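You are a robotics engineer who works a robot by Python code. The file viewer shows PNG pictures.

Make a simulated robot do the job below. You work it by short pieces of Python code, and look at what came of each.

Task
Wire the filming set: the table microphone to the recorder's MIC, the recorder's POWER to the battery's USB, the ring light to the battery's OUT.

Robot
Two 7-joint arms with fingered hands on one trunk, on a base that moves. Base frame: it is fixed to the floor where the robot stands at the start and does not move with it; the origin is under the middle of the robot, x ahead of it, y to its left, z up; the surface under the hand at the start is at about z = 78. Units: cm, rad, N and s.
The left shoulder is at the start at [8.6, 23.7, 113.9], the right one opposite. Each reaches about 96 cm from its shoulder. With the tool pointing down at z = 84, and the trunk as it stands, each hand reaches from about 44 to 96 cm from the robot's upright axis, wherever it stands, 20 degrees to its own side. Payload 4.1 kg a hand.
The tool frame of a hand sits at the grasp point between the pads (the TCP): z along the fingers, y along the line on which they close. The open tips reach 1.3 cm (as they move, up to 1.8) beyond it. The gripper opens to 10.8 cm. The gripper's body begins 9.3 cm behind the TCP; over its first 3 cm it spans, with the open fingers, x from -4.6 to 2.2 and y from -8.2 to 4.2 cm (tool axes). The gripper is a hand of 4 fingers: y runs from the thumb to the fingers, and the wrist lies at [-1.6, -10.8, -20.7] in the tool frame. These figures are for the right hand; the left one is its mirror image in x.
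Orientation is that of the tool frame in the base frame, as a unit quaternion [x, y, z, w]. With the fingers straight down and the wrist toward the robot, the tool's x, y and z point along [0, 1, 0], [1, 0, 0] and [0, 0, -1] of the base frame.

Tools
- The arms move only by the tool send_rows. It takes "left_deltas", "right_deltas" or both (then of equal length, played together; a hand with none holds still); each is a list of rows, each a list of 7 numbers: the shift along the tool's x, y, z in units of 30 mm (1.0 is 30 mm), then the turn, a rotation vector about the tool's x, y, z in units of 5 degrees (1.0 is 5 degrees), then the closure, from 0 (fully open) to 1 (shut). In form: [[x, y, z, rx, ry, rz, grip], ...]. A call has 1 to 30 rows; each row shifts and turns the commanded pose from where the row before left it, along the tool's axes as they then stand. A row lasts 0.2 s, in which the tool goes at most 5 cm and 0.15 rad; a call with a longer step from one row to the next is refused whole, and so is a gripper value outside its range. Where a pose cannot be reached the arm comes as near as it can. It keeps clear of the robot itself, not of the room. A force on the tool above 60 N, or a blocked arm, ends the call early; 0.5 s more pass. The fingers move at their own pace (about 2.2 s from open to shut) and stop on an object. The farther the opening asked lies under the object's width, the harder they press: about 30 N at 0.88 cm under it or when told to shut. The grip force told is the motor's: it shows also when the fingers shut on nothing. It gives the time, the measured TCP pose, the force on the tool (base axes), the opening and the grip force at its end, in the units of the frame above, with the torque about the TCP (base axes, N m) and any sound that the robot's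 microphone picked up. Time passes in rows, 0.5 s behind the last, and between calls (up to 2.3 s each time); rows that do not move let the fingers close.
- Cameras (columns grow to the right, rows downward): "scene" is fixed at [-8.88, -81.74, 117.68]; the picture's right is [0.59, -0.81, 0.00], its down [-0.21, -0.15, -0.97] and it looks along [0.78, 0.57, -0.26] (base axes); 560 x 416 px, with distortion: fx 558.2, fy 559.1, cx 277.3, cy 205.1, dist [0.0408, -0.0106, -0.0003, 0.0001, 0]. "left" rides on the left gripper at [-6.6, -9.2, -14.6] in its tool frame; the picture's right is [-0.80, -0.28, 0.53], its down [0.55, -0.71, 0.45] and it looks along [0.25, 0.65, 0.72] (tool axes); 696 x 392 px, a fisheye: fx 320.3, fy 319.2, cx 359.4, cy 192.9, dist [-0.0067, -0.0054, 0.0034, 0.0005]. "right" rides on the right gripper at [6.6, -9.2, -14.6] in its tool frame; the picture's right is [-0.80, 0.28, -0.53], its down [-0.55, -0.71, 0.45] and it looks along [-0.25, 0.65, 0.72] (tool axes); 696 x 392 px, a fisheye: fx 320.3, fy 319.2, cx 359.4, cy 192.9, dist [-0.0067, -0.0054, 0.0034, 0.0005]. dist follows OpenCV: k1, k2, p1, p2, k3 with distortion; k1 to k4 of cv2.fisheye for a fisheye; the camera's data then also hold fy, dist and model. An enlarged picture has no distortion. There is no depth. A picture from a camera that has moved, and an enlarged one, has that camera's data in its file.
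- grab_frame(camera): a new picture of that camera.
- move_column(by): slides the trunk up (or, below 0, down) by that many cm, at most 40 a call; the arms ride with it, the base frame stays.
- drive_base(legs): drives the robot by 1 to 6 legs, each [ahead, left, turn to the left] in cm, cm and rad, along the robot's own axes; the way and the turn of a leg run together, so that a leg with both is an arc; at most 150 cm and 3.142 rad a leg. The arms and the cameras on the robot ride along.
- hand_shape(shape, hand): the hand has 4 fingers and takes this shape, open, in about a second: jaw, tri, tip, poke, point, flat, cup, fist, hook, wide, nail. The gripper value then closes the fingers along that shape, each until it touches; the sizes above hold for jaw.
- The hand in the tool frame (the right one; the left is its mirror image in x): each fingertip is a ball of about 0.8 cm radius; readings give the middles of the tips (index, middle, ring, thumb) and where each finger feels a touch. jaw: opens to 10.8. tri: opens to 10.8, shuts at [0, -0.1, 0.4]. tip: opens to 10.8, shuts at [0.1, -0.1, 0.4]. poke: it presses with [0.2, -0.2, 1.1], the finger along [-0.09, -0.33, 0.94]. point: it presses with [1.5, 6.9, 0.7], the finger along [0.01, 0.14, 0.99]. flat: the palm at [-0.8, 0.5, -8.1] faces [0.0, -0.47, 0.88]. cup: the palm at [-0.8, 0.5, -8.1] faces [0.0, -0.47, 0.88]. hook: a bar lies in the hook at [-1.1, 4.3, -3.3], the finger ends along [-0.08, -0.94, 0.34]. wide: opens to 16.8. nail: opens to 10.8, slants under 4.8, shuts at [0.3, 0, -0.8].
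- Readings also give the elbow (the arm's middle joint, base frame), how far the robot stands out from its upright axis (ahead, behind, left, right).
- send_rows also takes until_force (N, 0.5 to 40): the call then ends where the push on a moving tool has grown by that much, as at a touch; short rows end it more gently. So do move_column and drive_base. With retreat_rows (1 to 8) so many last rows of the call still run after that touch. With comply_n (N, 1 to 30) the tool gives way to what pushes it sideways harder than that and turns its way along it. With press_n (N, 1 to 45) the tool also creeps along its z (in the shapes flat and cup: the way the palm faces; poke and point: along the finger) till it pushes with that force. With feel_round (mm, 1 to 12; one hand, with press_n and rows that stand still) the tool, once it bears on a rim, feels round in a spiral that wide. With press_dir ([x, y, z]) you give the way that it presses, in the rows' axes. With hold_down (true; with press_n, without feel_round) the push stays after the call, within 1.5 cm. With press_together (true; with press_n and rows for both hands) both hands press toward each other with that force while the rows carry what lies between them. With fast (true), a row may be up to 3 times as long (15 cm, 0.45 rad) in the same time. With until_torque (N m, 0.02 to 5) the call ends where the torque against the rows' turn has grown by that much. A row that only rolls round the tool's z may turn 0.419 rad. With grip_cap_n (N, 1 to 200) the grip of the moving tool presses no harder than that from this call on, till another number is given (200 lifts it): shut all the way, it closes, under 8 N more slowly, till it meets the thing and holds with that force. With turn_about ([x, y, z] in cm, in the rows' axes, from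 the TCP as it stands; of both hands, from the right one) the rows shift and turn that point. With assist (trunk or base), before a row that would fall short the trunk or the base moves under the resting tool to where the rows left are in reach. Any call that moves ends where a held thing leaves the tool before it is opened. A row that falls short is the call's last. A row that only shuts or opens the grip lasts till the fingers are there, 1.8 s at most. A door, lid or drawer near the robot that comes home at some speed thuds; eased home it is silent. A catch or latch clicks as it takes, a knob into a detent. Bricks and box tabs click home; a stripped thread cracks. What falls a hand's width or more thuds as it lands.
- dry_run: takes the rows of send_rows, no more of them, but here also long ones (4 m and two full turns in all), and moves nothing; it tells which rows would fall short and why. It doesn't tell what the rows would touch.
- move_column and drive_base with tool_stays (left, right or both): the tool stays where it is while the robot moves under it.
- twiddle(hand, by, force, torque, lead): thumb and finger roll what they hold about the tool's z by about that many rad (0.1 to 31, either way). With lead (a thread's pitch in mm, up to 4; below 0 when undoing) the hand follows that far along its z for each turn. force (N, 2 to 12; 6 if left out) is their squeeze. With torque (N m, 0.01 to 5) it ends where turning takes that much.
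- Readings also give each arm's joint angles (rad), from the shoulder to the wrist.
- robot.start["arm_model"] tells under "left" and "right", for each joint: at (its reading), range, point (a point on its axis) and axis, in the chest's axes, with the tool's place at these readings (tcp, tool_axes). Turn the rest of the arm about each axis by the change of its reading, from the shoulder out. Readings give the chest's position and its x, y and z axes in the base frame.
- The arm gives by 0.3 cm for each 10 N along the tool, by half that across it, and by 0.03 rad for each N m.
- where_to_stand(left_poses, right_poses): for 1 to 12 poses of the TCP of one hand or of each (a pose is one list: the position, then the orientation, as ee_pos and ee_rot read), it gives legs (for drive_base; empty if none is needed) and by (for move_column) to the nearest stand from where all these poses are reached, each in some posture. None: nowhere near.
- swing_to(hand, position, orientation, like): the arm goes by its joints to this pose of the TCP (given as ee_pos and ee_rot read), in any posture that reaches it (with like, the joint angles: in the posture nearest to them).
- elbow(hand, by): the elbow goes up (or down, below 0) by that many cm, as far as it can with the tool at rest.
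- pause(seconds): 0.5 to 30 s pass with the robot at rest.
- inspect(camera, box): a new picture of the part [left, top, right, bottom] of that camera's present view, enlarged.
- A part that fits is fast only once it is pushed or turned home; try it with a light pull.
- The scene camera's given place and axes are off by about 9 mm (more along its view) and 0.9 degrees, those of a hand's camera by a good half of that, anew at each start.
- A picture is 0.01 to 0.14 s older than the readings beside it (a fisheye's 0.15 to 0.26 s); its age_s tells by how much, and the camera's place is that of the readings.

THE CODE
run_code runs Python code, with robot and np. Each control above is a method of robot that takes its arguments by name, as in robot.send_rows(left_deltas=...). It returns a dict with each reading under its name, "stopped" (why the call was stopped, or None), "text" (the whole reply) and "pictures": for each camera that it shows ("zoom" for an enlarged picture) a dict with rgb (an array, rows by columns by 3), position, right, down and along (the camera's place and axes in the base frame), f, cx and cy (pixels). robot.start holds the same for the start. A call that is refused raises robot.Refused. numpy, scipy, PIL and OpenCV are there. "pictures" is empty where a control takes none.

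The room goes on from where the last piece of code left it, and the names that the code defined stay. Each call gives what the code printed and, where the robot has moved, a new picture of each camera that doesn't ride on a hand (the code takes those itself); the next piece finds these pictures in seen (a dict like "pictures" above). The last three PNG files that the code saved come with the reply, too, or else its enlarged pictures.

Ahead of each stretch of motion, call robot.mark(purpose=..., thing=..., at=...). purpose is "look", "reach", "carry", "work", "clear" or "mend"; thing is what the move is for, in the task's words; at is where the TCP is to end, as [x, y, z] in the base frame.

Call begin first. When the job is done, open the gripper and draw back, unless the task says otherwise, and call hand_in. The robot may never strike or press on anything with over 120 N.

Request:
begin()

```text
The code runs in /workdir/runs/start0.
time: 0.0
left_ee_pos: [63.87, 21.78, 100.64]
left_ee_rot: [0.707, 0.707, 0.0, 0.0]
left_contact_force: [-0.9, -0.6, -0.2]
left_torque: [0.01, 0.02, -0.01]
left_width: 10.77
left_finger_force: 0.0
left_shape: jaw
left_fingertips: [[-0.88, 6.08, 0.35], [0.98, 6.23, 0.37], [2.8, 6.2, 0.02], [0.62, -6.1, 0.26]]
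left_joint angles: [0.843, 0.604, -0.332, 2.119, 0.639, -2.018, 0.824]
left_elbow: [38.46, 40.27, 95.69]
right_ee_pos: [53.41, -17.69, 110.01]
right_ee_rot: [0.707, 0.707, -0.001, -0.001]
right_contact_force: [0.5, -0.4, -0.3]
right_torque: [-0.01, 0.02, -0.01]
right_width: 10.81
right_finger_force: 0.0
right_shape: jaw
right_fingertips: [[0.93, 6.08, 0.44], [-1.03, 6.15, 0.39], [-2.77, 6.2, -0.08], [-0.78, -6.14, 0.23]]
right_joint angles: [1.391, 1.145, -0.712, 2.058, -1.838, 1.738, -2.019]
right_elbow: [36.0, -50.21, 120.52]
trunk travel left (down, up): [-63.9, 30.1]
robot x, y, heading: [0.14, 0.21, 0.005]
stands out: [72.0, 28.9, 48.3, 57.9]
chest position: [0.42, 0.08, 113.17]
chest axes: [[1.0, 0.0, -0.0042], [0.0, 1.0, 0.0003], [0.0042, -0.0003, 1.0]]
at 0 s; pictures: scene
```

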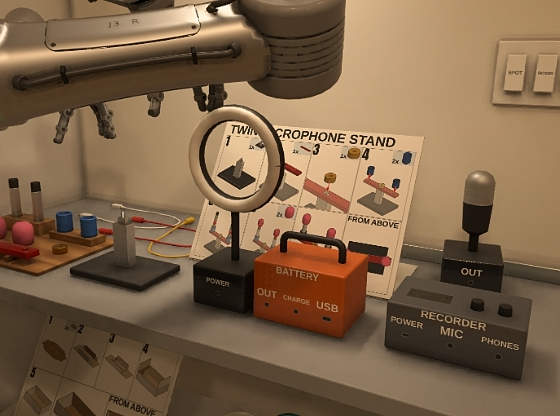

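```python
from PIL import Image
import numpy as np, cv2
print(robot.start.keys())
print(robot.start['arm_model'])
def save(p,name,scale=1):
    im=Image.fromarray(np.asarray(p['rgb']).astype(np.uint8))
    if scale!=1: im=im.resize((int(im.width*scale),int(im.height*scale)),Image.LANCZOS)
    im.save(name)
L=robot.grab_frame(camera='left'); R=robot.grab_frame(camera='right')
print(L['text']); 
pl=L['pictures']['left']; pr=R['pictures']['right']
print({k:v for k,v in pl.items() if k!='rgb'})
save(pl,'l0.png',2); save(pr,'r0.png',2)
S=robot.grab_frame(camera='scene'); ps=S['pictures']['scene']; save(ps,'s0.png',2.5)
print({k:v for k,v in ps.items() if k!='rgb'})
```

```text
dict_keys(['stopped', 'text', 'time', 'left_ee_pos', 'left_ee_rot', 'left_contact_force', 'left_torque', 'left_width', 'left_finger_force', 'left_shape', 'left_fingertips', 'left_joint angles', 'left_elbow', 'right_ee_pos', 'right_ee_rot', 'right_contact_force', 'right_torque', 'right_width', 'right_finger_force', 'right_shape', 'right_fingertips', 'right_joint angles', 'right_elbow', 'trunk travel left (down, up)', 'robot x, y, heading', 'stands out', 'chest position', 'chest axes', 'pictures', 'arm_model'])
{'left': {'at': [0.84369, 0.60476, -0.33161, 2.119, 0.63931, -2.01778, 0.82432], 'range': [[-1.15192, 2.96706], [-0.40143, 2.56563], [-2.56563, 2.56563], [0.03491, 2.51327], [-2.86234, 2.86234], [-2.00713, 2.00713], [-3.00197, 3.00197]], 'point': [[6.53, 16.59, 0.05], [8.15, 23.74, 0.76], [16.36, 29.18, -5.15], [37.72, 40.35, -17.28], [43.17, 33.83, -10.25], [52.0, 23.41, 8.71], [55.34, 23.41, 4.34]], 'axis': [[0.0012, -0.9554, -0.2953], [0.6618, -0.2206, 0.7165], [-0.7148, -0.4739, 0.5143], [-0.0016, -0.7343, -0.6788], [-0.2244, 0.6618, -0.7153], [-0.5827, -0.6795, -0.4458], [-0.6074, -0.0004, 0.7944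]], 'slides': [False, False, False, False, False, False, False], 'tcp': [62.97, 21.79, -11.91], 'tool_axes': [[-0.0006, 1.0, 0.0], [1.0, 0.0006, 0.007], [0.007, 0.0, -1.0]]}, 'right': {'at': [1.39103, 1.14546, -0.71227, 2.05739, -1.83853, 1.73887, -2.01952], 'range': [[-1.15192, 2.96706], [-0.40143, 2.56563], [-2.56563, 2.56563], [0.03491, 2.51327], [-2.86234, 2.86234], [-2.00713, 2.00713], [-3.00197, 3.00197]], 'point': [[6.53, -16.54, 0.06], [8.66, -23.37, 1.78], [16.15, -31.98, 3.05], [35.57, -50.16, 7.6], [40.81, -41.96, 12.8], [41.49, -19.19, 18.03], [44.83, -19.2, 13.66]], 'axis': [[-0.0012, -0.9553, 0.2958], [-0.1748, -0.291, -0.9406], [0.6523, -0.7499, 0.1107], [-0.444, -0.2596, 0.8576], [0.238, 0.8886, 0.3921], [-0.7156, 0.4334, -0.5478], [0.6077, -0.0005, -0.7942]], 'slides': [False, False, False, False, False, False, False], 'tcp': [52.46, -17.59, -2.59], 'tool_axes': [[-0.0001, 1.0, -0.0007], [1.0, 0.0001, 0.0074], [0.0074, -0.0007, -1.0]]}}
taken
{'position': array([ 54.79,  15.2 , 115.4 ]), 'right': array([-0.2826, -0.798 , -0.5323]), 'down': array([-0.7066,  0.5484, -0.4472]), 'along': array([ 0.6488,  0.2498, -0.7188]), 'f': 320.3, 'cx': 359.4, 'cy': 192.9, 'fy': 319.2, 'dist': array([-0.0067, -0.0054,  0.0034,  0.0005]), 'model': 'fisheye', 'age_s': 0.173}
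{'position': array([ -8.88, -81.74, 117.68]), 'right': array([ 0.5914, -0.8064,  0.    ]), 'down': array([-0.2064, -0.1514, -0.9667]), 'along': array([ 0.7795,  0.5717, -0.256 ]), 'f': 558.2, 'cx': 277.3, 'cy': 205.1, 'fy': 559.1, 'dist': array([ 0.0408, -0.0106, -0.0003,  0.0001,  0.    ]), 'model': 'radial', 'age_s': 0.122}
at 0 s; pictures: l0.png, r0.png, s0.png
```

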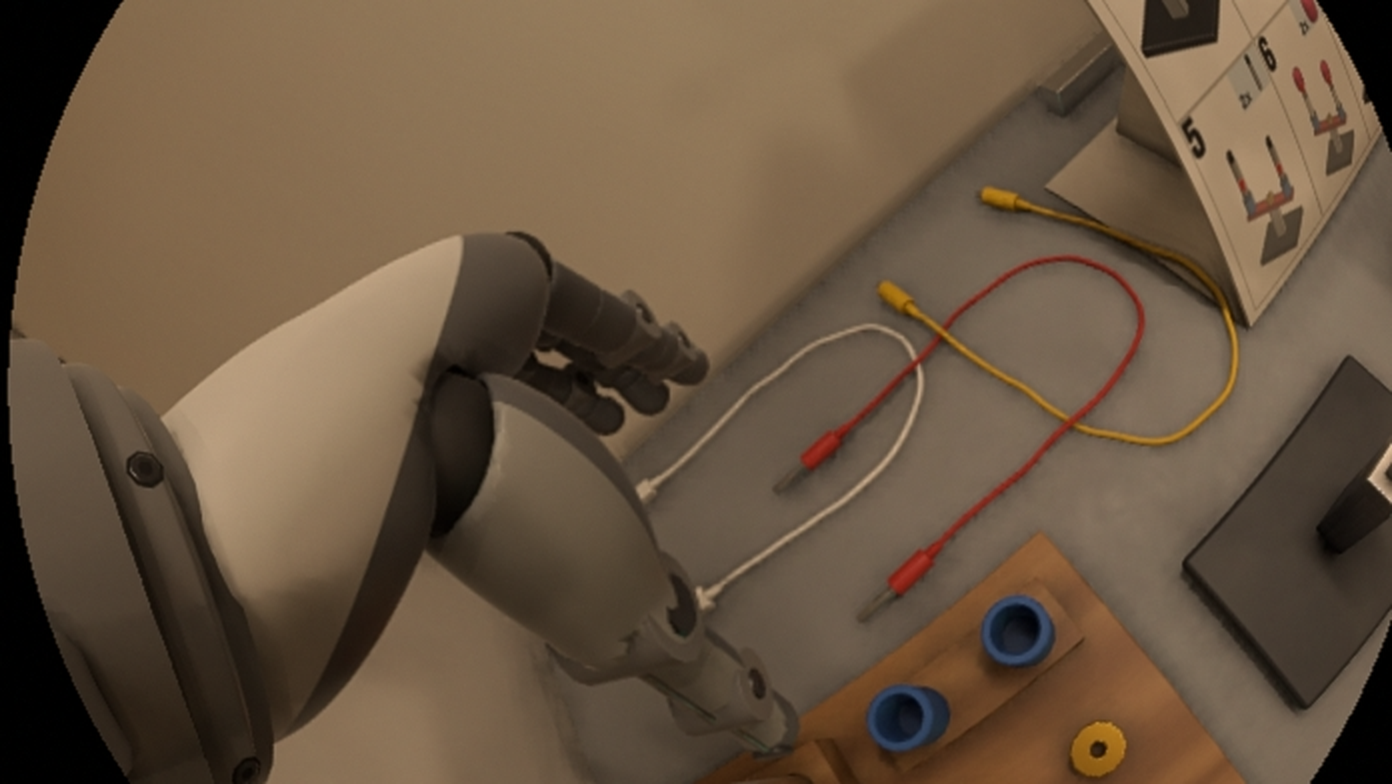

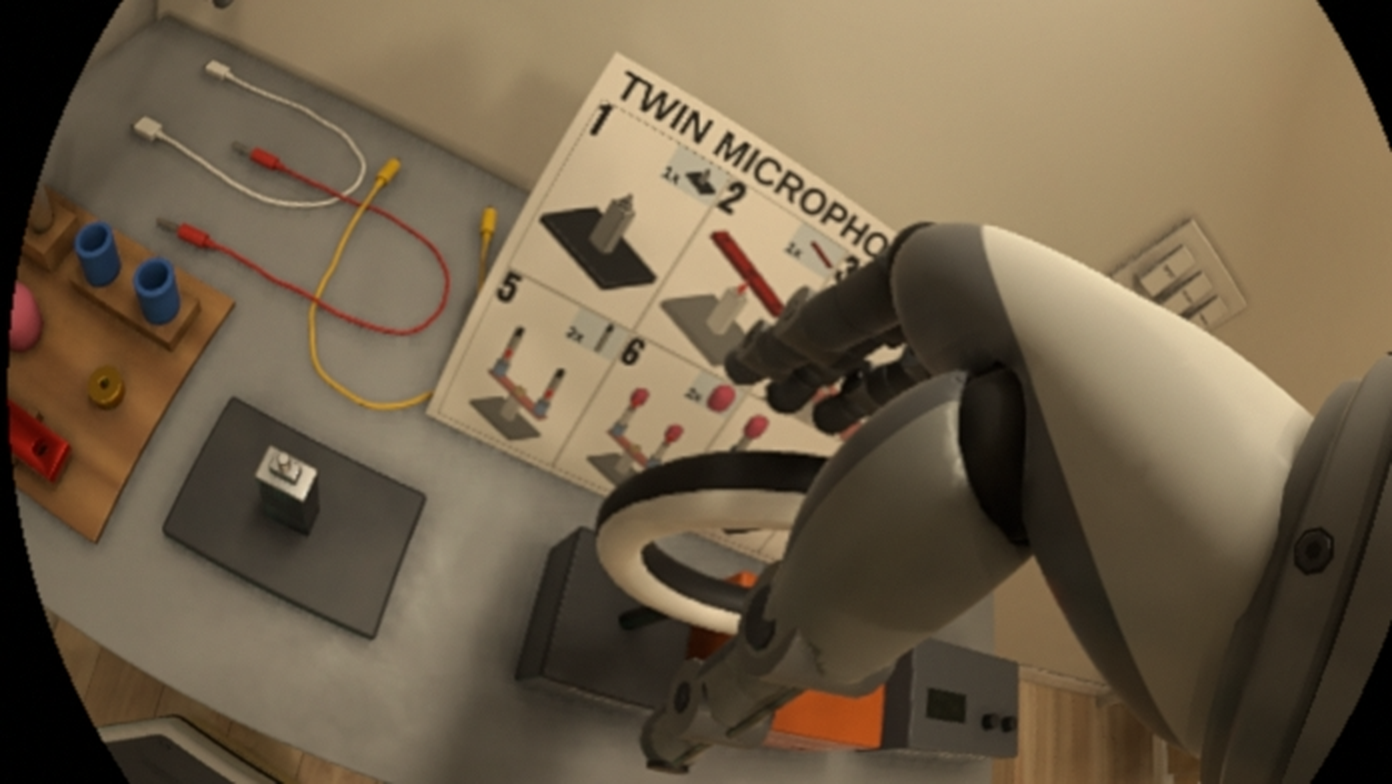

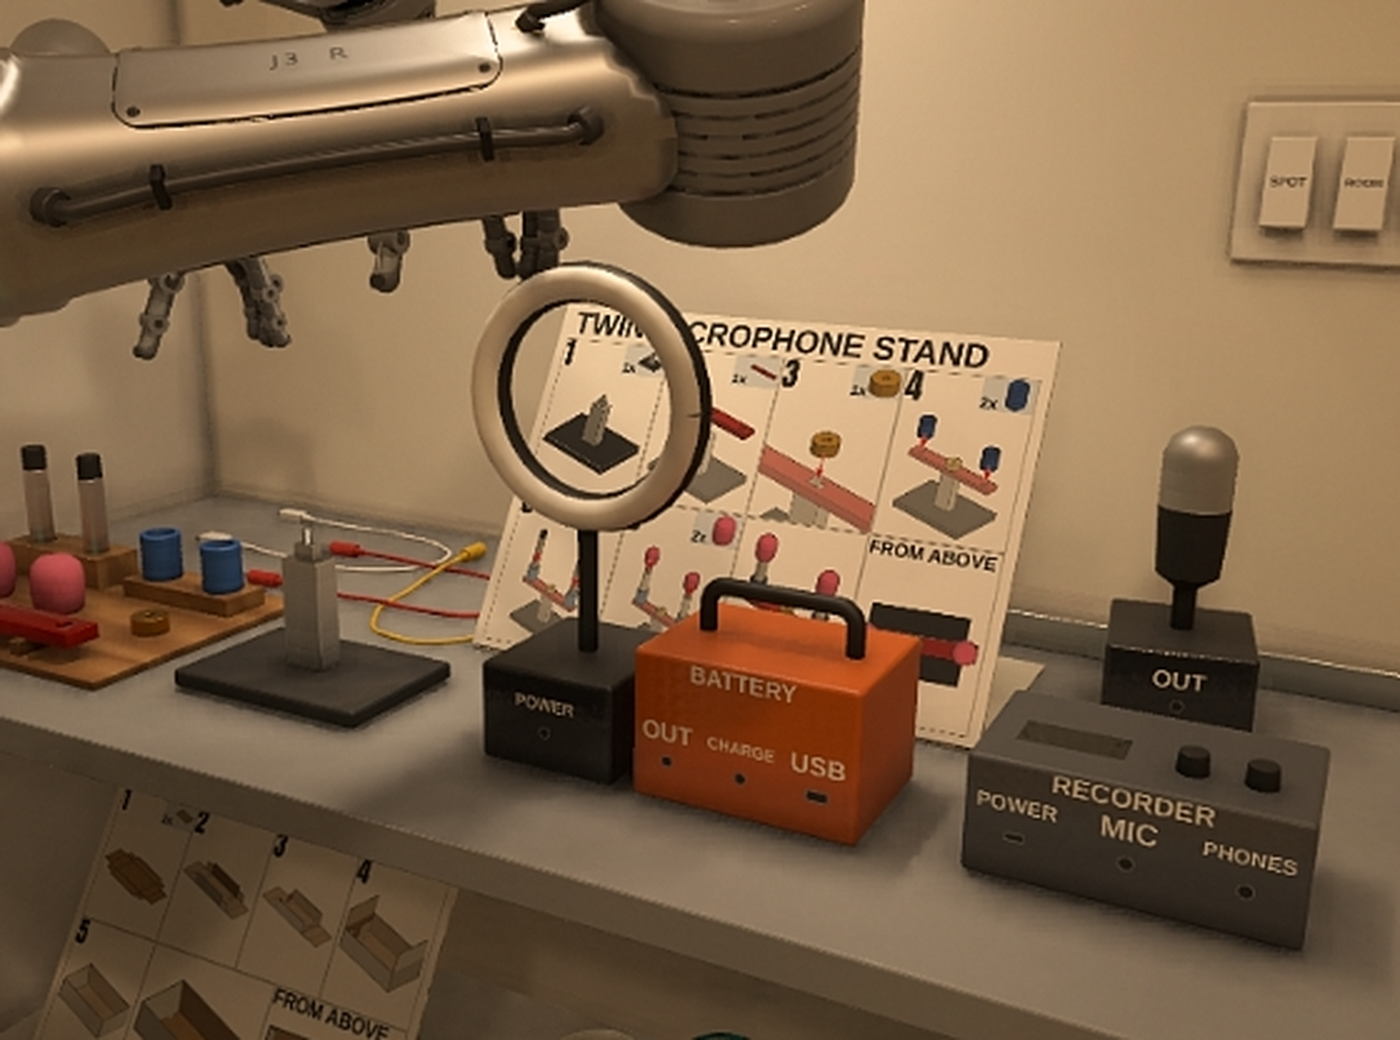

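```python
z1=robot.inspect(camera='scene',box=[185,240,375,350])['pictures']['zoom']
z2=robot.inspect(camera='scene',box=[375,230,545,390])['pictures']['zoom']
z3=robot.inspect(camera='right',box=[50,10,270,220])['pictures']['zoom']
for z in (z1,z2,z3): print(z['rgb'].shape,{k:v for k,v in z.items() if k!='rgb'})
save(z1,'z1.png',1.5);save(z2,'z2.png',1.5);save(z3,'z3.png',1.5)
```

```text
(414, 560, 3) {'position': array([ -8.88, -81.74, 117.68]), 'right': array([ 0.5914, -0.8064,  0.    ]), 'down': array([-0.2064, -0.1514, -0.9667]), 'along': array([ 0.7795,  0.5717, -0.256 ]), 'f': 1647.3, 'cx': 271.9, 'cy': -57.6, 'age_s': 0.122}
(414, 560, 3) {'position': array([ -8.88, -81.74, 117.68]), 'right': array([ 0.5914, -0.8064,  0.    ]), 'down': array([-0.2064, -0.1514, -0.9667]), 'along': array([ 0.7795,  0.5717, -0.256 ]), 'f': 1452.5, 'cx': -184.5, 'cy': -64.4, 'age_s': 0.122}
(696, 696, 3) {'position': array([ 44.19, -11.15, 124.58]), 'right': array([ 0.2842, -0.7984,  0.5309]), 'down': array([-0.7067, -0.5487, -0.4467]), 'along': array([ 0.6479, -0.2483, -0.7202]), 'f': 306.0, 'cx': 656.1, 'cy': 656.1, 'age_s': 0.202}
at 0 s; pictures: z1.png, z2.png, z3.png
```

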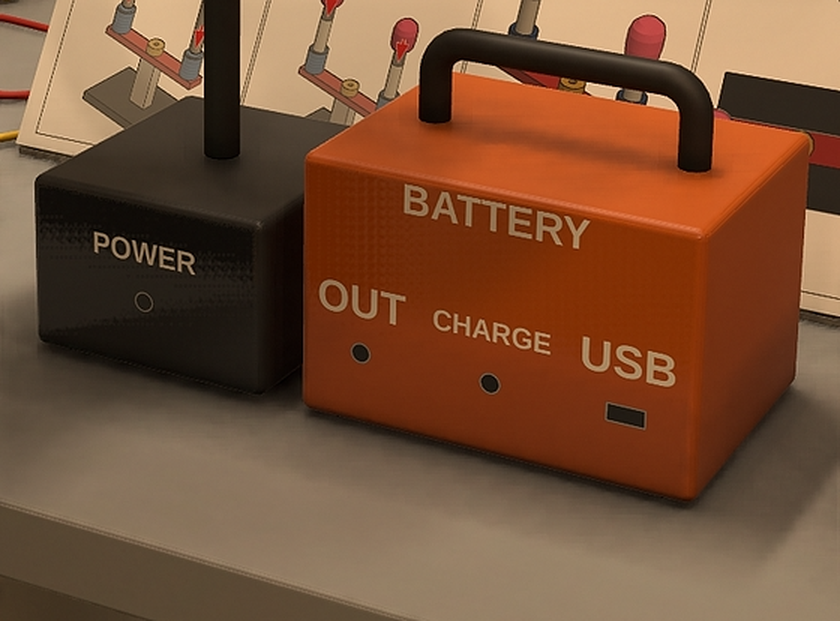

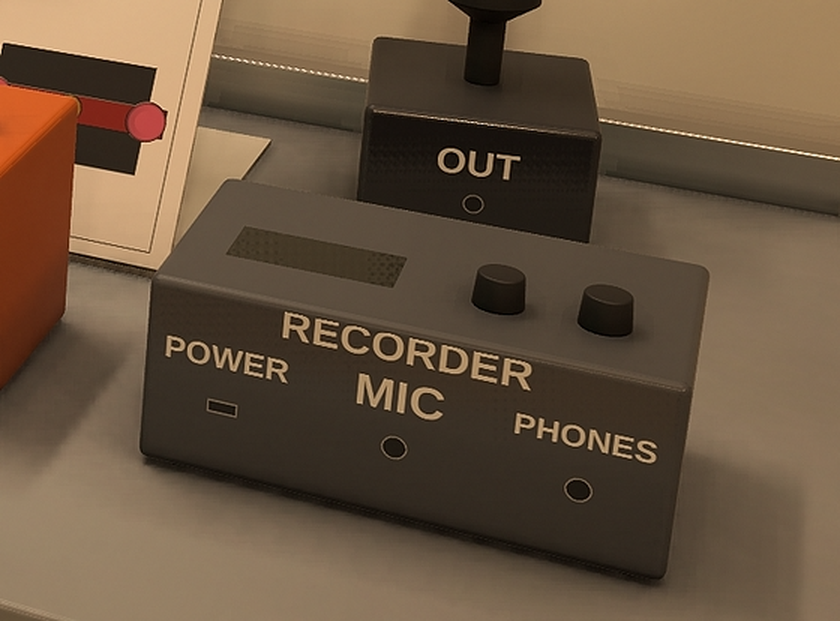

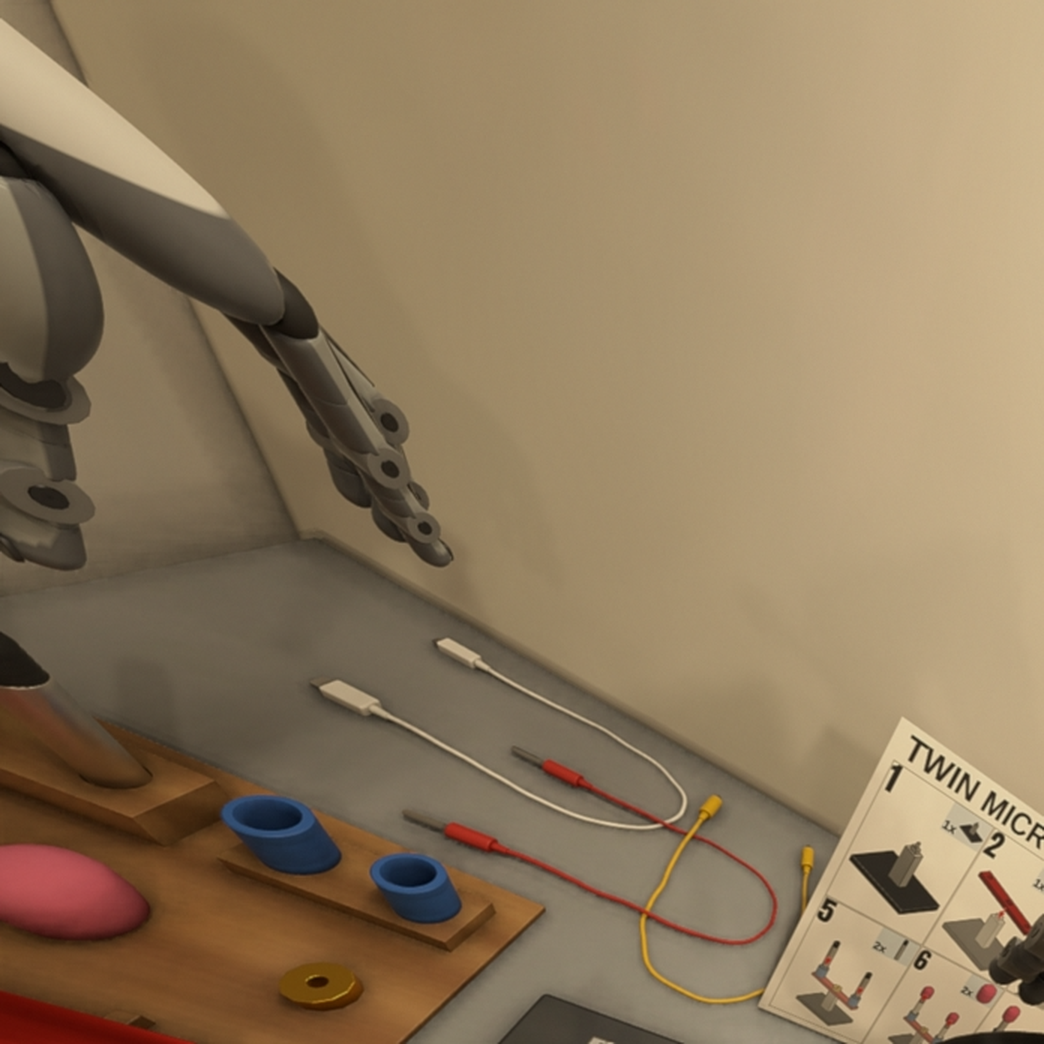

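```python
def ray(p,u,v):
    f=p['f']; fy=p.get('fy',f)
    x=(u-p['cx'])/f; y=(v-p['cy'])/fy
    m=p.get('model')
    if m=='fisheye':
        td=np.hypot(x,y); k=p['dist']; t=td
        for _ in range(20):
            t=td/(1+k[0]*t**2+k[1]*t**4+k[2]*t**6+k[3]*t**8)
        d=np.array([np.sin(t)*x/max(td,1e-9),np.sin(t)*y/max(td,1e-9),np.cos(t)])
    elif m=='radial':
        K=np.array([[f,0,p['cx']],[0,fy,p['cy']],[0,0,1]])
        q=cv2.undistortPoints(np.array([[[u,v]]],float),K,np.array(p['dist'],float))[0,0]
        d=np.array([q[0],q[1],1])
    else: d=np.array([x,y,1.])
    d=d[0]*np.array(p['right'])+d[1]*np.array(p['down'])+d[2]*np.array(p['along'])
    return np.array(p['position'],float),d/np.linalg.norm(d)
def onz(p,u,v,z):
    o,d=ray(p,u,v); return o+d*(z-o[2])/d[2]
def proj(p,P):
    P=np.atleast_2d(np.array(P,float))-np.array(p['position'])
    c=np.stack([P@np.array(p['right']),P@np.array(p['down']),P@np.array(p['along'])],1)
    f=p['f']; fy=p.get('fy',f); m=p.get('model')
    if m=='fisheye':
        r=np.hypot(c[:,0],c[:,1]); t=np.arctan2(r,c[:,2]); k=p['dist']
        td=t*(1+k[0]*t**2+k[1]*t**4+k[2]*t**6+k[3]*t**8)
        x=td*c[:,0]/r; y=td*c[:,1]/r
    else:
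        x=c[:,0]/c[:,2]; y=c[:,1]/c[:,2]
        if m=='radial':
            k=p['dist']; r2=x*x+y*y; s=1+k[0]*r2+k[1]*r2*r2
            x,y=x*s+2*k[2]*x*y+k[3]*(r2+2*x*x), y*s+k[2]*(r2+2*y*y)+2*k[3]*x*y
    return np.stack([x*f+p['cx'],y*fy+p['cy']],1)
def tri(*obs):
    A=np.zeros((3,3));b=np.zeros(3);rs=[]
    for p,u,v in obs:
        o,d=ray(p,u,v); M=np.eye(3)-np.outer(d,d); A+=M;b+=M@o; rs.append((o,M))
    X=np.linalg.solve(A,b)
    return X,[round(float(np.linalg.norm(M@(X-o))),2) for o,M in rs]
def zoom(cam,box):
    return robot.inspect(camera=cam,box=[int(b) for b in box])['pictures']['zoom']
za=zoom('left',[420,80,560,220]); zb=zoom('left',[370,190,500,320]); zc=zoom('right',[55,20,135,100])
for z in (za,zb,zc): print(z['rgb'].shape,{k:v for k,v in z.items() if k!='rgb'})
save(za,'z1.png',1.5);save(zb,'z2.png',1.5);save(zc,'z3.png',1.5)
```

```text
(696, 696, 3) {'position': array([ 54.79,  15.2 , 115.4 ]), 'right': array([-0.2826, -0.798 , -0.5323]), 'down': array([-0.7066,  0.5484, -0.4472]), 'along': array([ 0.6488,  0.2498, -0.7188]), 'f': 1209.5, 'cx': -232.5, 'cy': 550.2, 'age_s': 0.173}
(696, 696, 3) {'position': array([ 54.79,  15.2 , 115.4 ]), 'right': array([-0.2826, -0.798 , -0.5323]), 'down': array([-0.7066,  0.5484, -0.4472]), 'along': array([ 0.6488,  0.2498, -0.7188]), 'f': 1489.4, 'cx': -49.4, 'cy': 17.2, 'age_s': 0.173}
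(696, 696, 3) {'position': array([ 44.19, -11.15, 124.58]), 'right': array([ 0.2842, -0.7984,  0.5309]), 'down': array([-0.7067, -0.5487, -0.4467]), 'along': array([ 0.6479, -0.2483, -0.7202]), 'f': 827.7, 'cx': 1425.9, 'cy': 905.9, 'age_s': 0.202}
at 0 s; pictures: z1.png, z2.png, z3.png
```

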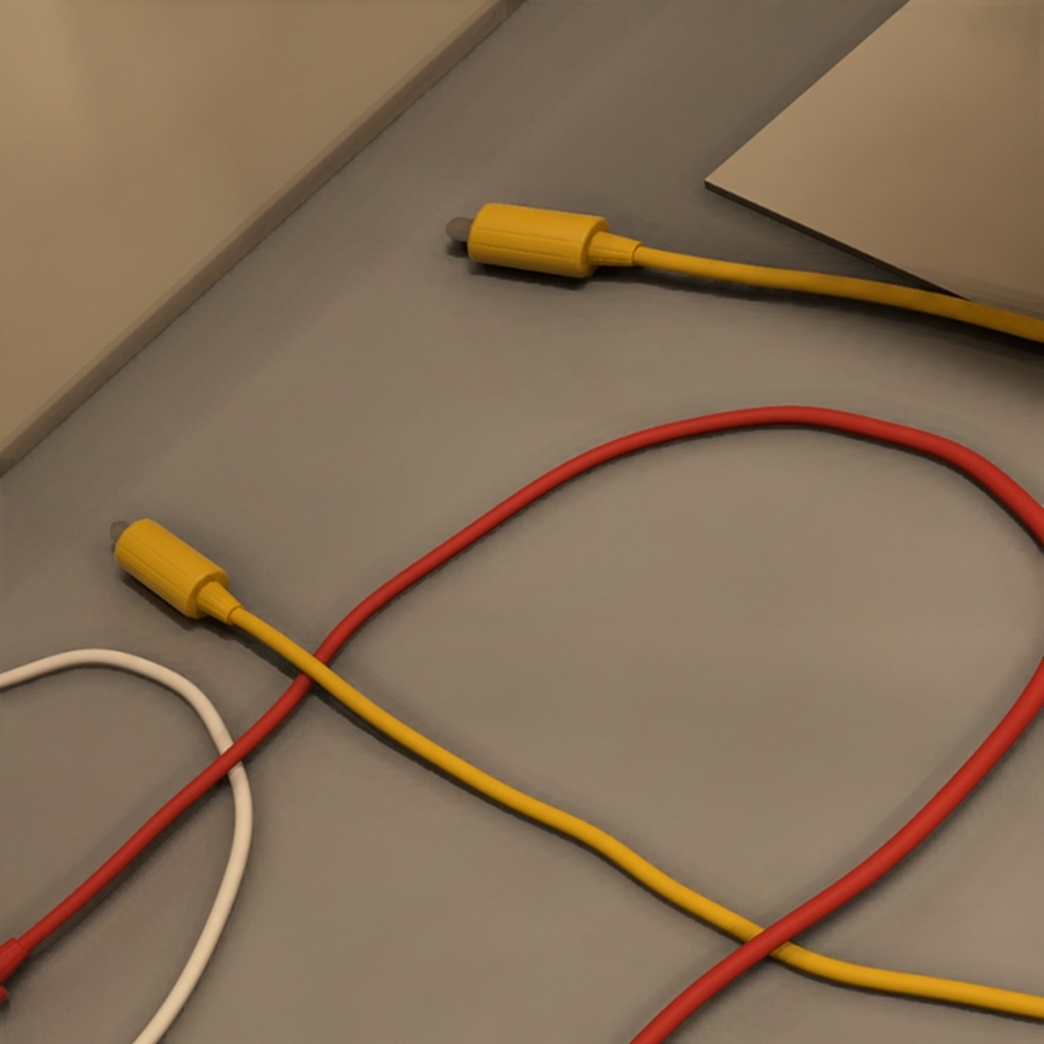

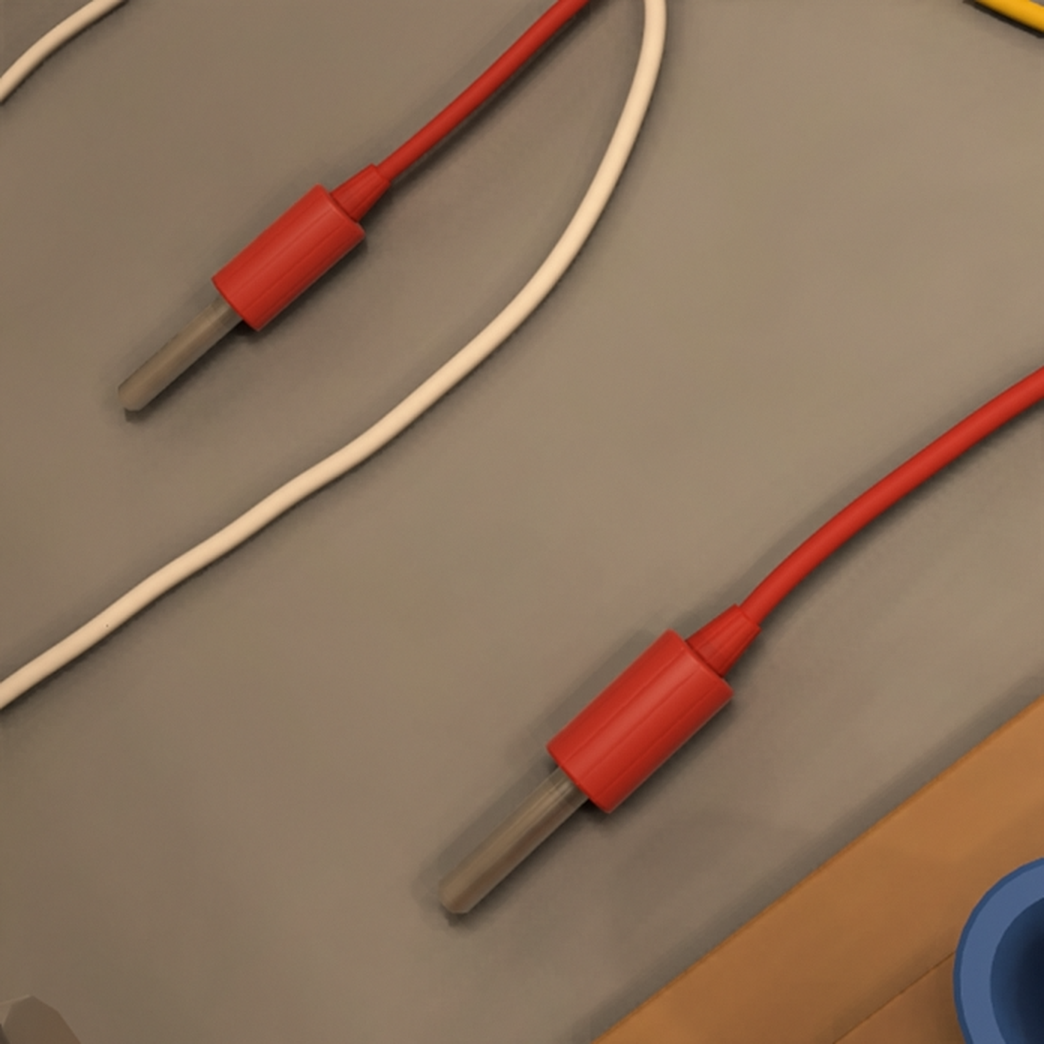

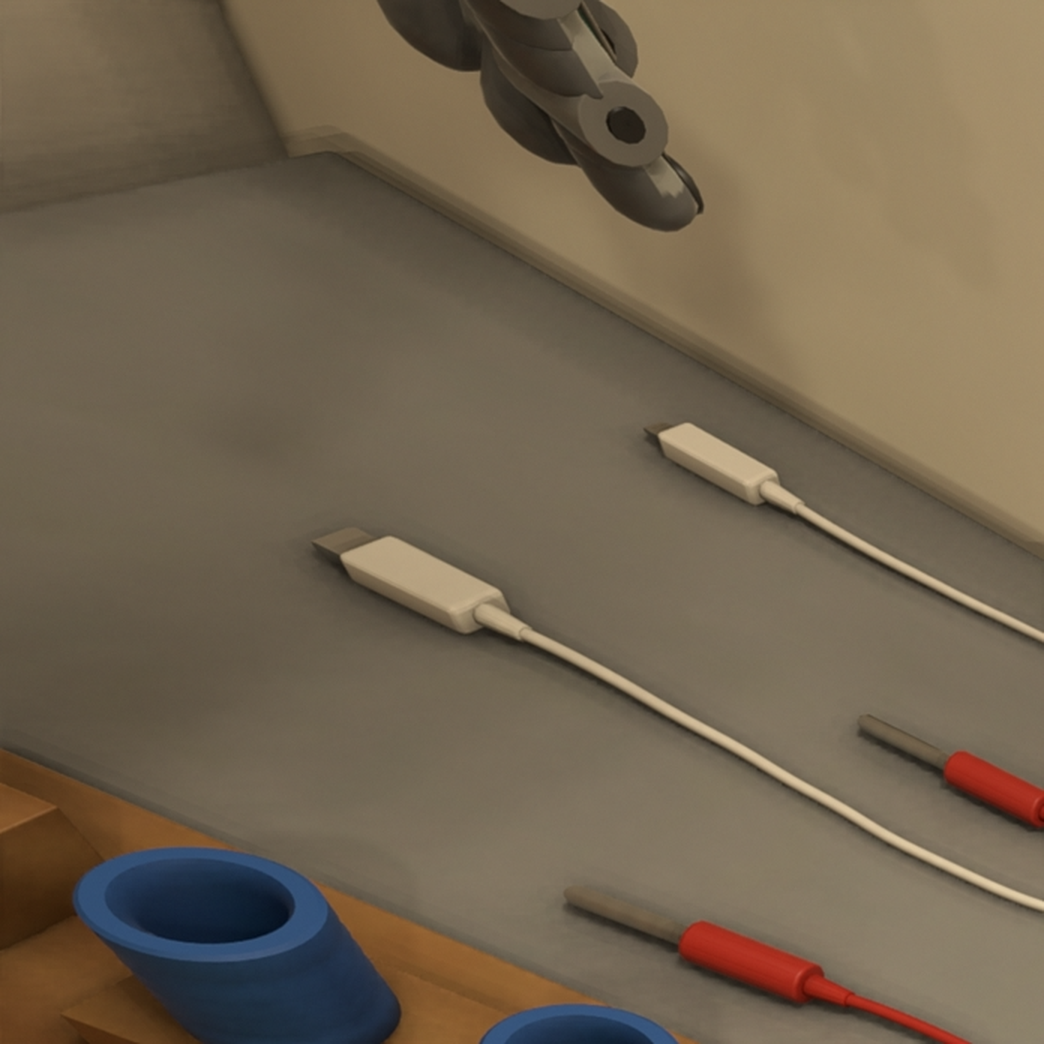

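```python
np.set_printoptions(precision=2,suppress=True,linewidth=160)
s=1/1.5
# red near tip, body front, body rear
def T(*a): 
    X,e=tri(*a); return X,e
print('redN tip',T((zb,452*s,900*s),(zc,568*s,893*s)))
print('redN front',T((zb,578*s,782*s),(zc,690*s,940*s)))
print('redN relief end',T((zb,750*s,617*s),(zc,850*s,999*s)))
print('redF tip',T((zb,128*s,402*s),(zc,862*s,722*s)))
print('redF front',T((zb,234*s,306*s),(zc,953*s,766*s)))
print('stand base corners')
for a,b in [((1350,357),(426,495)),((1187,565),(233,399)),((1302,705),(165,529))]:
    print(T((pl,a[0]/2,a[1]/2),(pr,b[0]/2,b[1]/2)))
print('board corner',T((pl,1040/2,533/2),(pr,235/2,301/2)))
print('card corner',T((pl,1250/2,325/2),(pr,428/2,413/2),(ps,473/2.5,643/2.5)))
print('yellow1',T((pl,897/2,298/2),(pr,388/2,171/2),(ps,473/2.5,551/2.5)))
print('yellow2',T((pl,1000/2,199/2),(pr,488/2,221/2)))
print('card top left',T((pr,617/2,53/2),(ps,565/2.5,304/2.5)))
print('ring base FL top',T((pr,516/2,678/2),(ps,484/2.5,660/2.5)))
print('recorder FR top',T((pr,1018/2,757/2),(ps,1316/2.5,825/2.5)))
print('recorder BR top',T((pr,1018/2,662/2),(ps,1329/2.5,747/2.5)))
print('recorder BL top',T((pr,917/2,641/2),(ps,1017/2.5,691/2.5)))
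print('scene on z=78')
for n,(u,v) in dict(ringFL=(38,342),ringFR=(262,393),batFL=(305,408),batFR=(697,499),batBR=(795,380)).items(): print(n,onz(z1,u*s,v*s,78))
for n,(u,v) in dict(recFL=(142,456),recFR=(664,579)).items(): print(n,onz(z2,u*s,v*s,78))
for n,(u,v) in dict(e1=(0,715),e2=(700,905),e3=(1150,1035),corner=(215,497),cardR=(975,745),wallR=(1400,712),wall2=(1010,640)).items(): print(n,onz(ps,u/2.5,v/2.5,78))
print('wall L cam',[onz(pl,u/2,v/2,78) for u,v in [(640,450),(800,290),(1030,95)]])
print('wall R cam',[onz(pr,u/2,v/2,78) for u,v in [(170,17),(350,100),(525,190),(60,615),(300,745),(995,640)]])
```

```text
redN tip (array([65.5 , 25.33, 78.37]), [0.4, 0.4])
redN front (array([66.2 , 22.61, 78.32]), [0.41, 0.41])
redN relief end (array([67.28, 18.91, 78.15]), [0.39, 0.39])
redF tip (array([76.69, 27.13, 78.2 ]), [0.32, 0.32])
redF front (array([77.15, 24.31, 78.36]), [0.35, 0.35])
stand base corners
(array([60.73, -9.23, 78.86]), [0.49, 0.49])
(array([57.88,  7.31, 78.59]), [0.4, 0.4])
(array([47.07,  5.53, 78.35]), [0.52, 0.52])
board corner (array([64.62, 13.43, 77.87]), [0.37, 0.37])
card corner (array([66.4 , -5.3 , 78.86]), [0.78, 0.61, 0.58])
yellow1 (array([84.03, 12.52, 79.27]), [0.49, 0.49, 0.4])
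yellow2 (array([87.29,  1.21, 78.17]), [0.46, 0.46])
card top left (array([ 79.84,  -3.52, 104.74]), [0.23, 0.23])
ring base FL top (array([ 51.12, -20.15,  85.16]), [0.69, 0.69])
recorder FR top (array([ 59.82, -69.4 ,  85.64]), [0.4, 0.4])
recorder BR top (array([ 70.34, -67.66,  85.5 ]), [0.42, 0.42])
recorder BL top (array([ 66.79, -50.84,  85.77]), [0.32, 0.32])
scene on z=78
ringFL [ 52.49 -19.34  78.  ]
ringFR [ 54.15 -28.97  78.  ]
batFL [ 54.12 -30.98  78.  ]
batFR [ 56.55 -45.62  78.  ]
batBR [ 66.52 -44.02  78.  ]
recFL [ 57.69 -51.79  78.  ]
recFR [ 60.44 -69.13  78.  ]
e1 [37.27 13.46 78.  ]
e2 [ 45.73 -42.14  78.  ]
e3 [ 48.95 -65.32  78.  ]
corner [84.99 55.58 78.  ]
cardR [ 73.52 -45.11  78.  ]
wallR [ 96.95 -66.97  78.  ]
wall2 [ 94.37 -38.42  78.  ]
wall L cam [array([87.59, 36.87, 78.  ]), array([92.23, 18.52, 78.  ]), array([96.19, -8.95, 78.  ])]
wall R cam [array([85.19, 51.65, 78.  ]), array([89.99, 22.9 , 78.  ]), array([93.41,  0.7 , 78.  ]), array([36.36,  9.31, 78.  ]), array([39.62, -9.83, 78.  ]), array([ 77.06, -73.64,  78.  ])]
at 0 s; pictures: none, as the robot has not moved
```

```python
print('left wall foot (L cam)',[onz(pl,u/2,v/2,78) for u,v in [(533,640),(550,700),(580,775)]])
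print('left wall foot (R zoom)',[onz(z3,u*s,v*s,78) for u,v in [(310,538),(150,565),(0,598)]])
print('left wall foot (scene)',[onz(ps,u/2.5,v/2.5,78) for u,v in [(215,497),(120,520),(0,545)]])
for h in (84,84.5,85,85.5):
    print(h,'mic top',[onz(z2,u*s,v*s,h) for u,v in [(365,108),(601,134),(588,60),(374,38)]])
zd=zoom('scene',[0,0,200,260]); ze=zoom('scene',[0,290,280,416]); zf=zoom('right',[330,270,620,392])
save(zd,'z1.png',1.7);save(ze,'z2.png',1.7);save(zf,'z3.png',1.5)
```

```text
left wall foot (L cam) [array([76.44, 52.42, 78.  ]), array([70.62, 51.69, 78.  ]), array([63.7 , 50.18, 78.  ])]
left wall foot (R zoom) [array([84.29, 52.56, 78.  ]), array([72.52, 50.99, 78.  ]), array([64.08, 49.33, 78.  ])]
left wall foot (scene) [array([84.99, 55.58, 78.  ]), array([72.76, 55.08, 78.  ]), array([60.11, 55.94, 78.  ])]
84 mic top [array([ 81.86, -50.67,  84.  ]), array([ 84.73, -60.05,  84.  ]), array([ 94.53, -56.83,  84.  ]), array([ 91.76, -47.44,  84.  ])]
84.5 mic top [array([ 80.52, -51.13,  84.5 ]), array([ 83.34, -60.37,  84.5 ]), array([ 93. , -57.2,  84.5]), array([ 90.26, -47.95,  84.5 ])]
85 mic top [array([ 79.17, -51.59,  85.  ]), array([ 81.95, -60.69,  85.  ]), array([ 91.46, -57.57,  85.  ]), array([ 88.77, -48.46,  85.  ])]
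85.5 mic top [array([ 77.82, -52.05,  85.5 ]), array([ 80.56, -61.01,  85.5 ]), array([ 89.93, -57.94,  85.5 ]), array([ 87.28, -48.97,  85.5 ])]
at 0 s; pictures: z1.png, z2.png, z3.png
```

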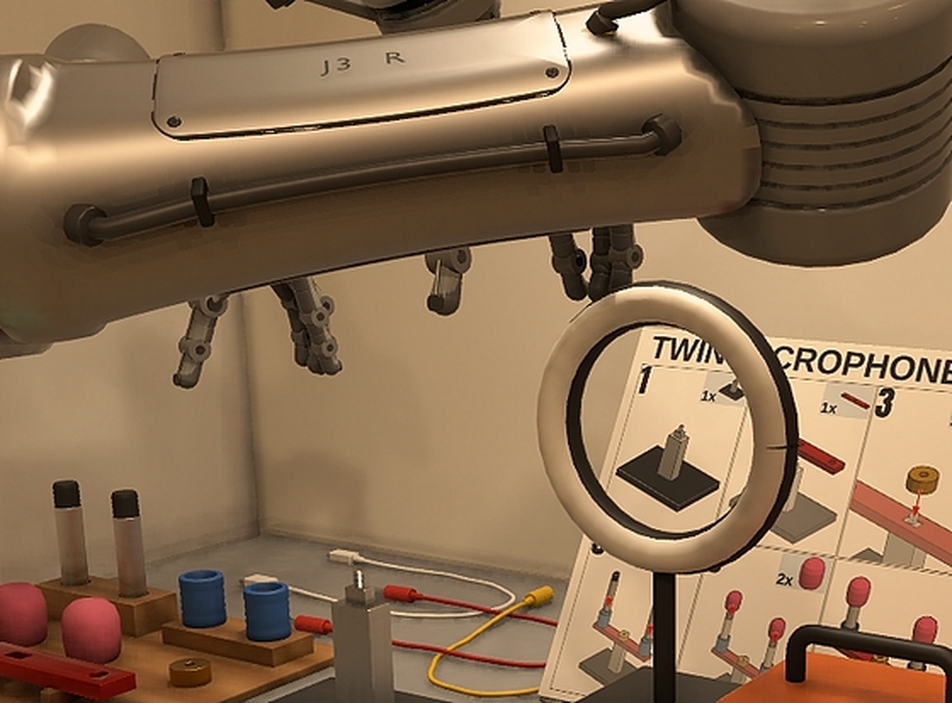

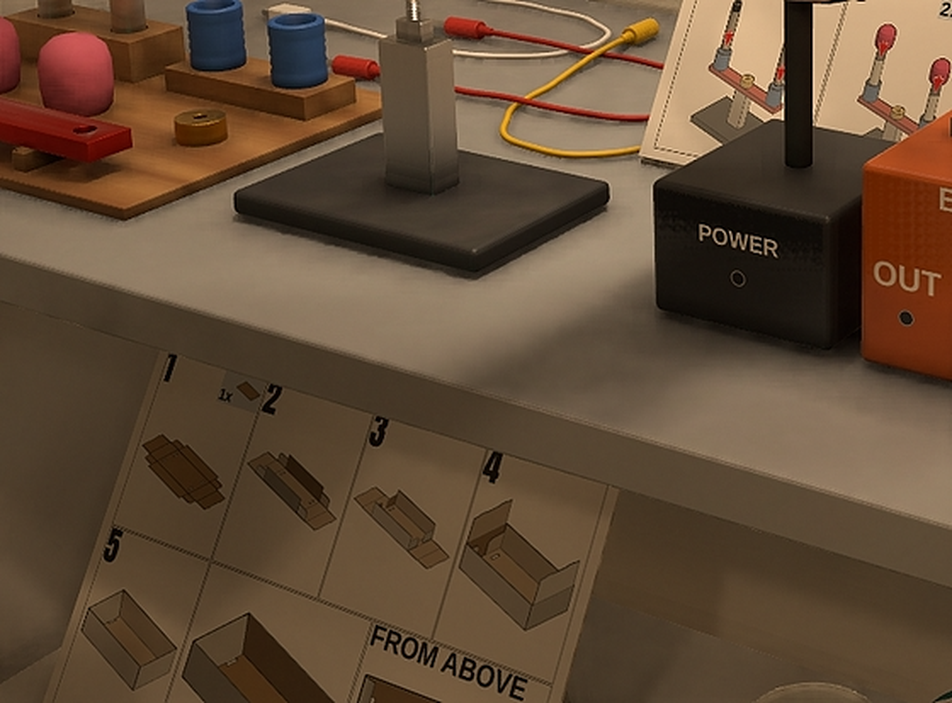

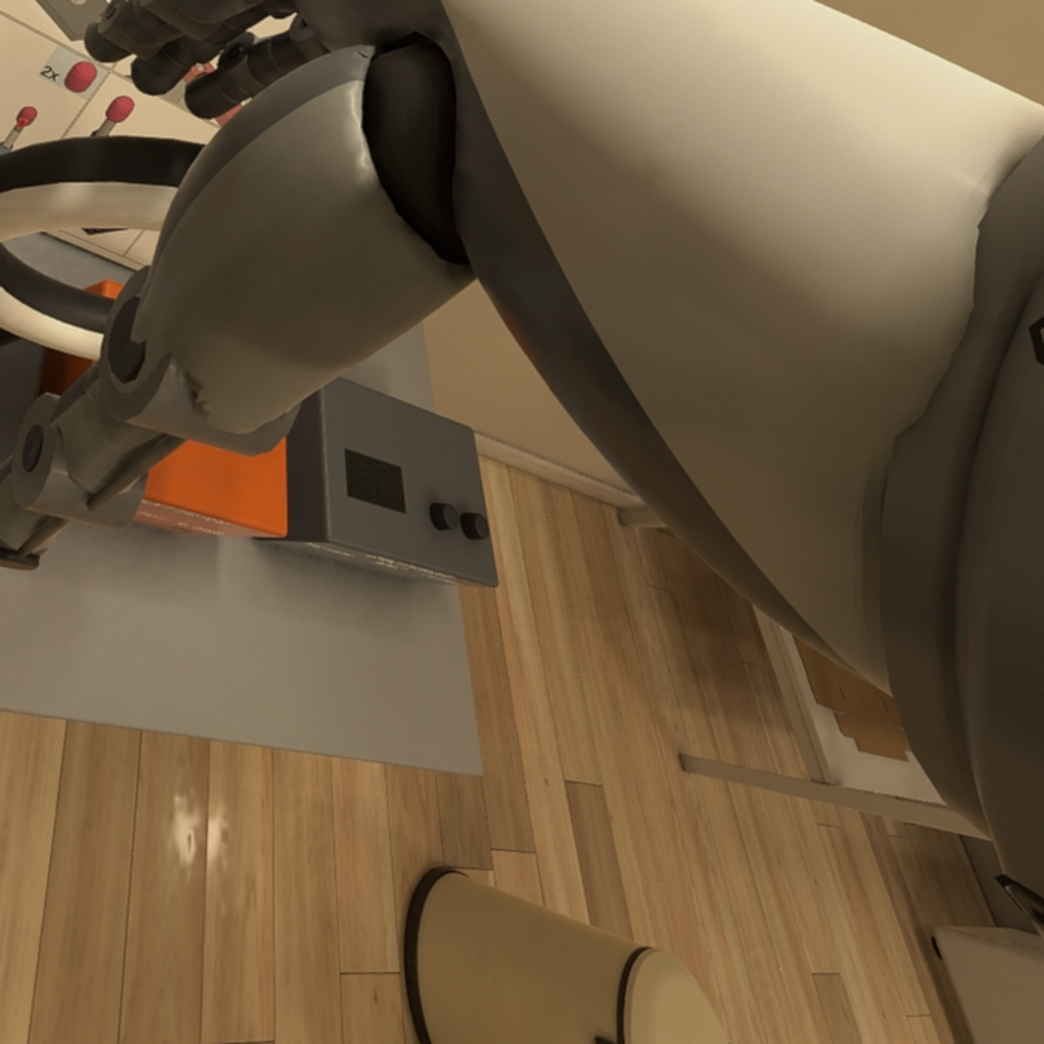

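```python
print({k:v for k,v in zf.items() if k!='rgb'})
print('bin foot',[onz(zf,u*s,v*s,0) for u,v in [(440,868),(406,940),(420,1040)]])
for h in (30,40,50,60): print('bin top',h,[onz(zf,u*s,v*s,h) for u,v in [(640,948),(620,1000),(720,1030)]])
print('counter front',[onz(zf,u*s,v*s,78) for u,v in [(0,710),(240,742),(482,775),(425,330)]])
print('other leg',onz(zf,683*s,765*s,0),onz(zf,620*s,518*s,0),onz(zf,937*s,945*s,0))
def topview(p,xr,yr,z=78,k=10,grid=10):
    xs=np.arange(xr[1],xr[0],-1/k); ys=np.arange(yr[1],yr[0],-1/k)
    X,Y=np.meshgrid(xs,ys,indexing='ij')
    P=np.stack([X.ravel(),Y.ravel(),np.full(X.size,z)],1)
    uv=proj(p,P).astype(np.float32).reshape(X.shape+(2,))
    im=cv2.remap(np.asarray(p['rgb']),uv[...,0],uv[...,1],cv2.INTER_CUBIC)
    im=np.ascontiguousarray(im)
    if grid:
        for x in range(int(np.ceil(xr[0]/grid)*grid),int(xr[1])+1,grid):
            r=int((xr[1]-x)*k); cv2.line(im,(0,r),(im.shape[1],r),(0,255,255),1); cv2.putText(im,str(x),(2,r-2),0,0.45,(0,255,255),1)
        for y in range(int(np.ceil(yr[0]/grid)*grid),int(yr[1])+1,grid):
            c=int((yr[1]-y)*k); cv2.line(im,(c,0),(c,im.shape[0]),(0,255,255),1); cv2.putText(im,str(y),(c+2,12),0,0.45,(0,255,255),1)
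    return im
Image.fromarray(topview(pl,(35,100),(-20,60),78.4,14)).save('t1.png')
Image.fromarray(topview(pr,(20,100),(-80,60),78.4,10)).save('t2.png')
zg=zoom('right',[0,260,130,392]); save(zg,'t3.png',1.3)
```

```text
{'position': array([ 44.19, -11.15, 124.58]), 'right': array([ 0.28, -0.8 ,  0.53]), 'down': array([-0.71, -0.55, -0.45]), 'along': array([ 0.65, -0.25, -0.72]), 'f': 483.2, 'cx': 51.5, 'cy': 41.2, 'age_s': 0.202}
bin foot [array([  44.72, -175.91,    0.  ]), array([  34.49, -166.81,   -0.  ]), array([  24.26, -169.94,   -0.  ])]
bin top 30 [array([  44.69, -181.57,   30.  ]), array([  38.51, -174.55,   30.  ]), array([  39.26, -199.98,   30.  ])]
bin top 40 [array([  44.63, -163.55,   40.  ]), array([  39.12, -157.28,   40.  ]), array([  39.78, -180.02,   40.  ])]
bin top 50 [array([  44.58, -145.53,   50.  ]), array([  39.72, -140.  ,   50.  ]), array([  40.3 , -160.05,   50.  ])]
bin top 60 [array([  44.53, -127.51,   60.  ]), array([  40.32, -122.72,   60.  ]), array([  40.82, -140.09,   60.  ])]
counter front [array([ 43.62, -37.04,  78.  ]), array([ 46.4 , -54.18,  78.  ]), array([ 50.19, -77.74,  78.  ]), array([ 82.79, -72.77,  78.  ])]
other leg [  79.25 -265.25    0.  ] [ 130.   -256.99   -0.  ] [  68.5  -376.97    0.  ]
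at 0 s; pictures: t1.png, t2.png, t3.png
```

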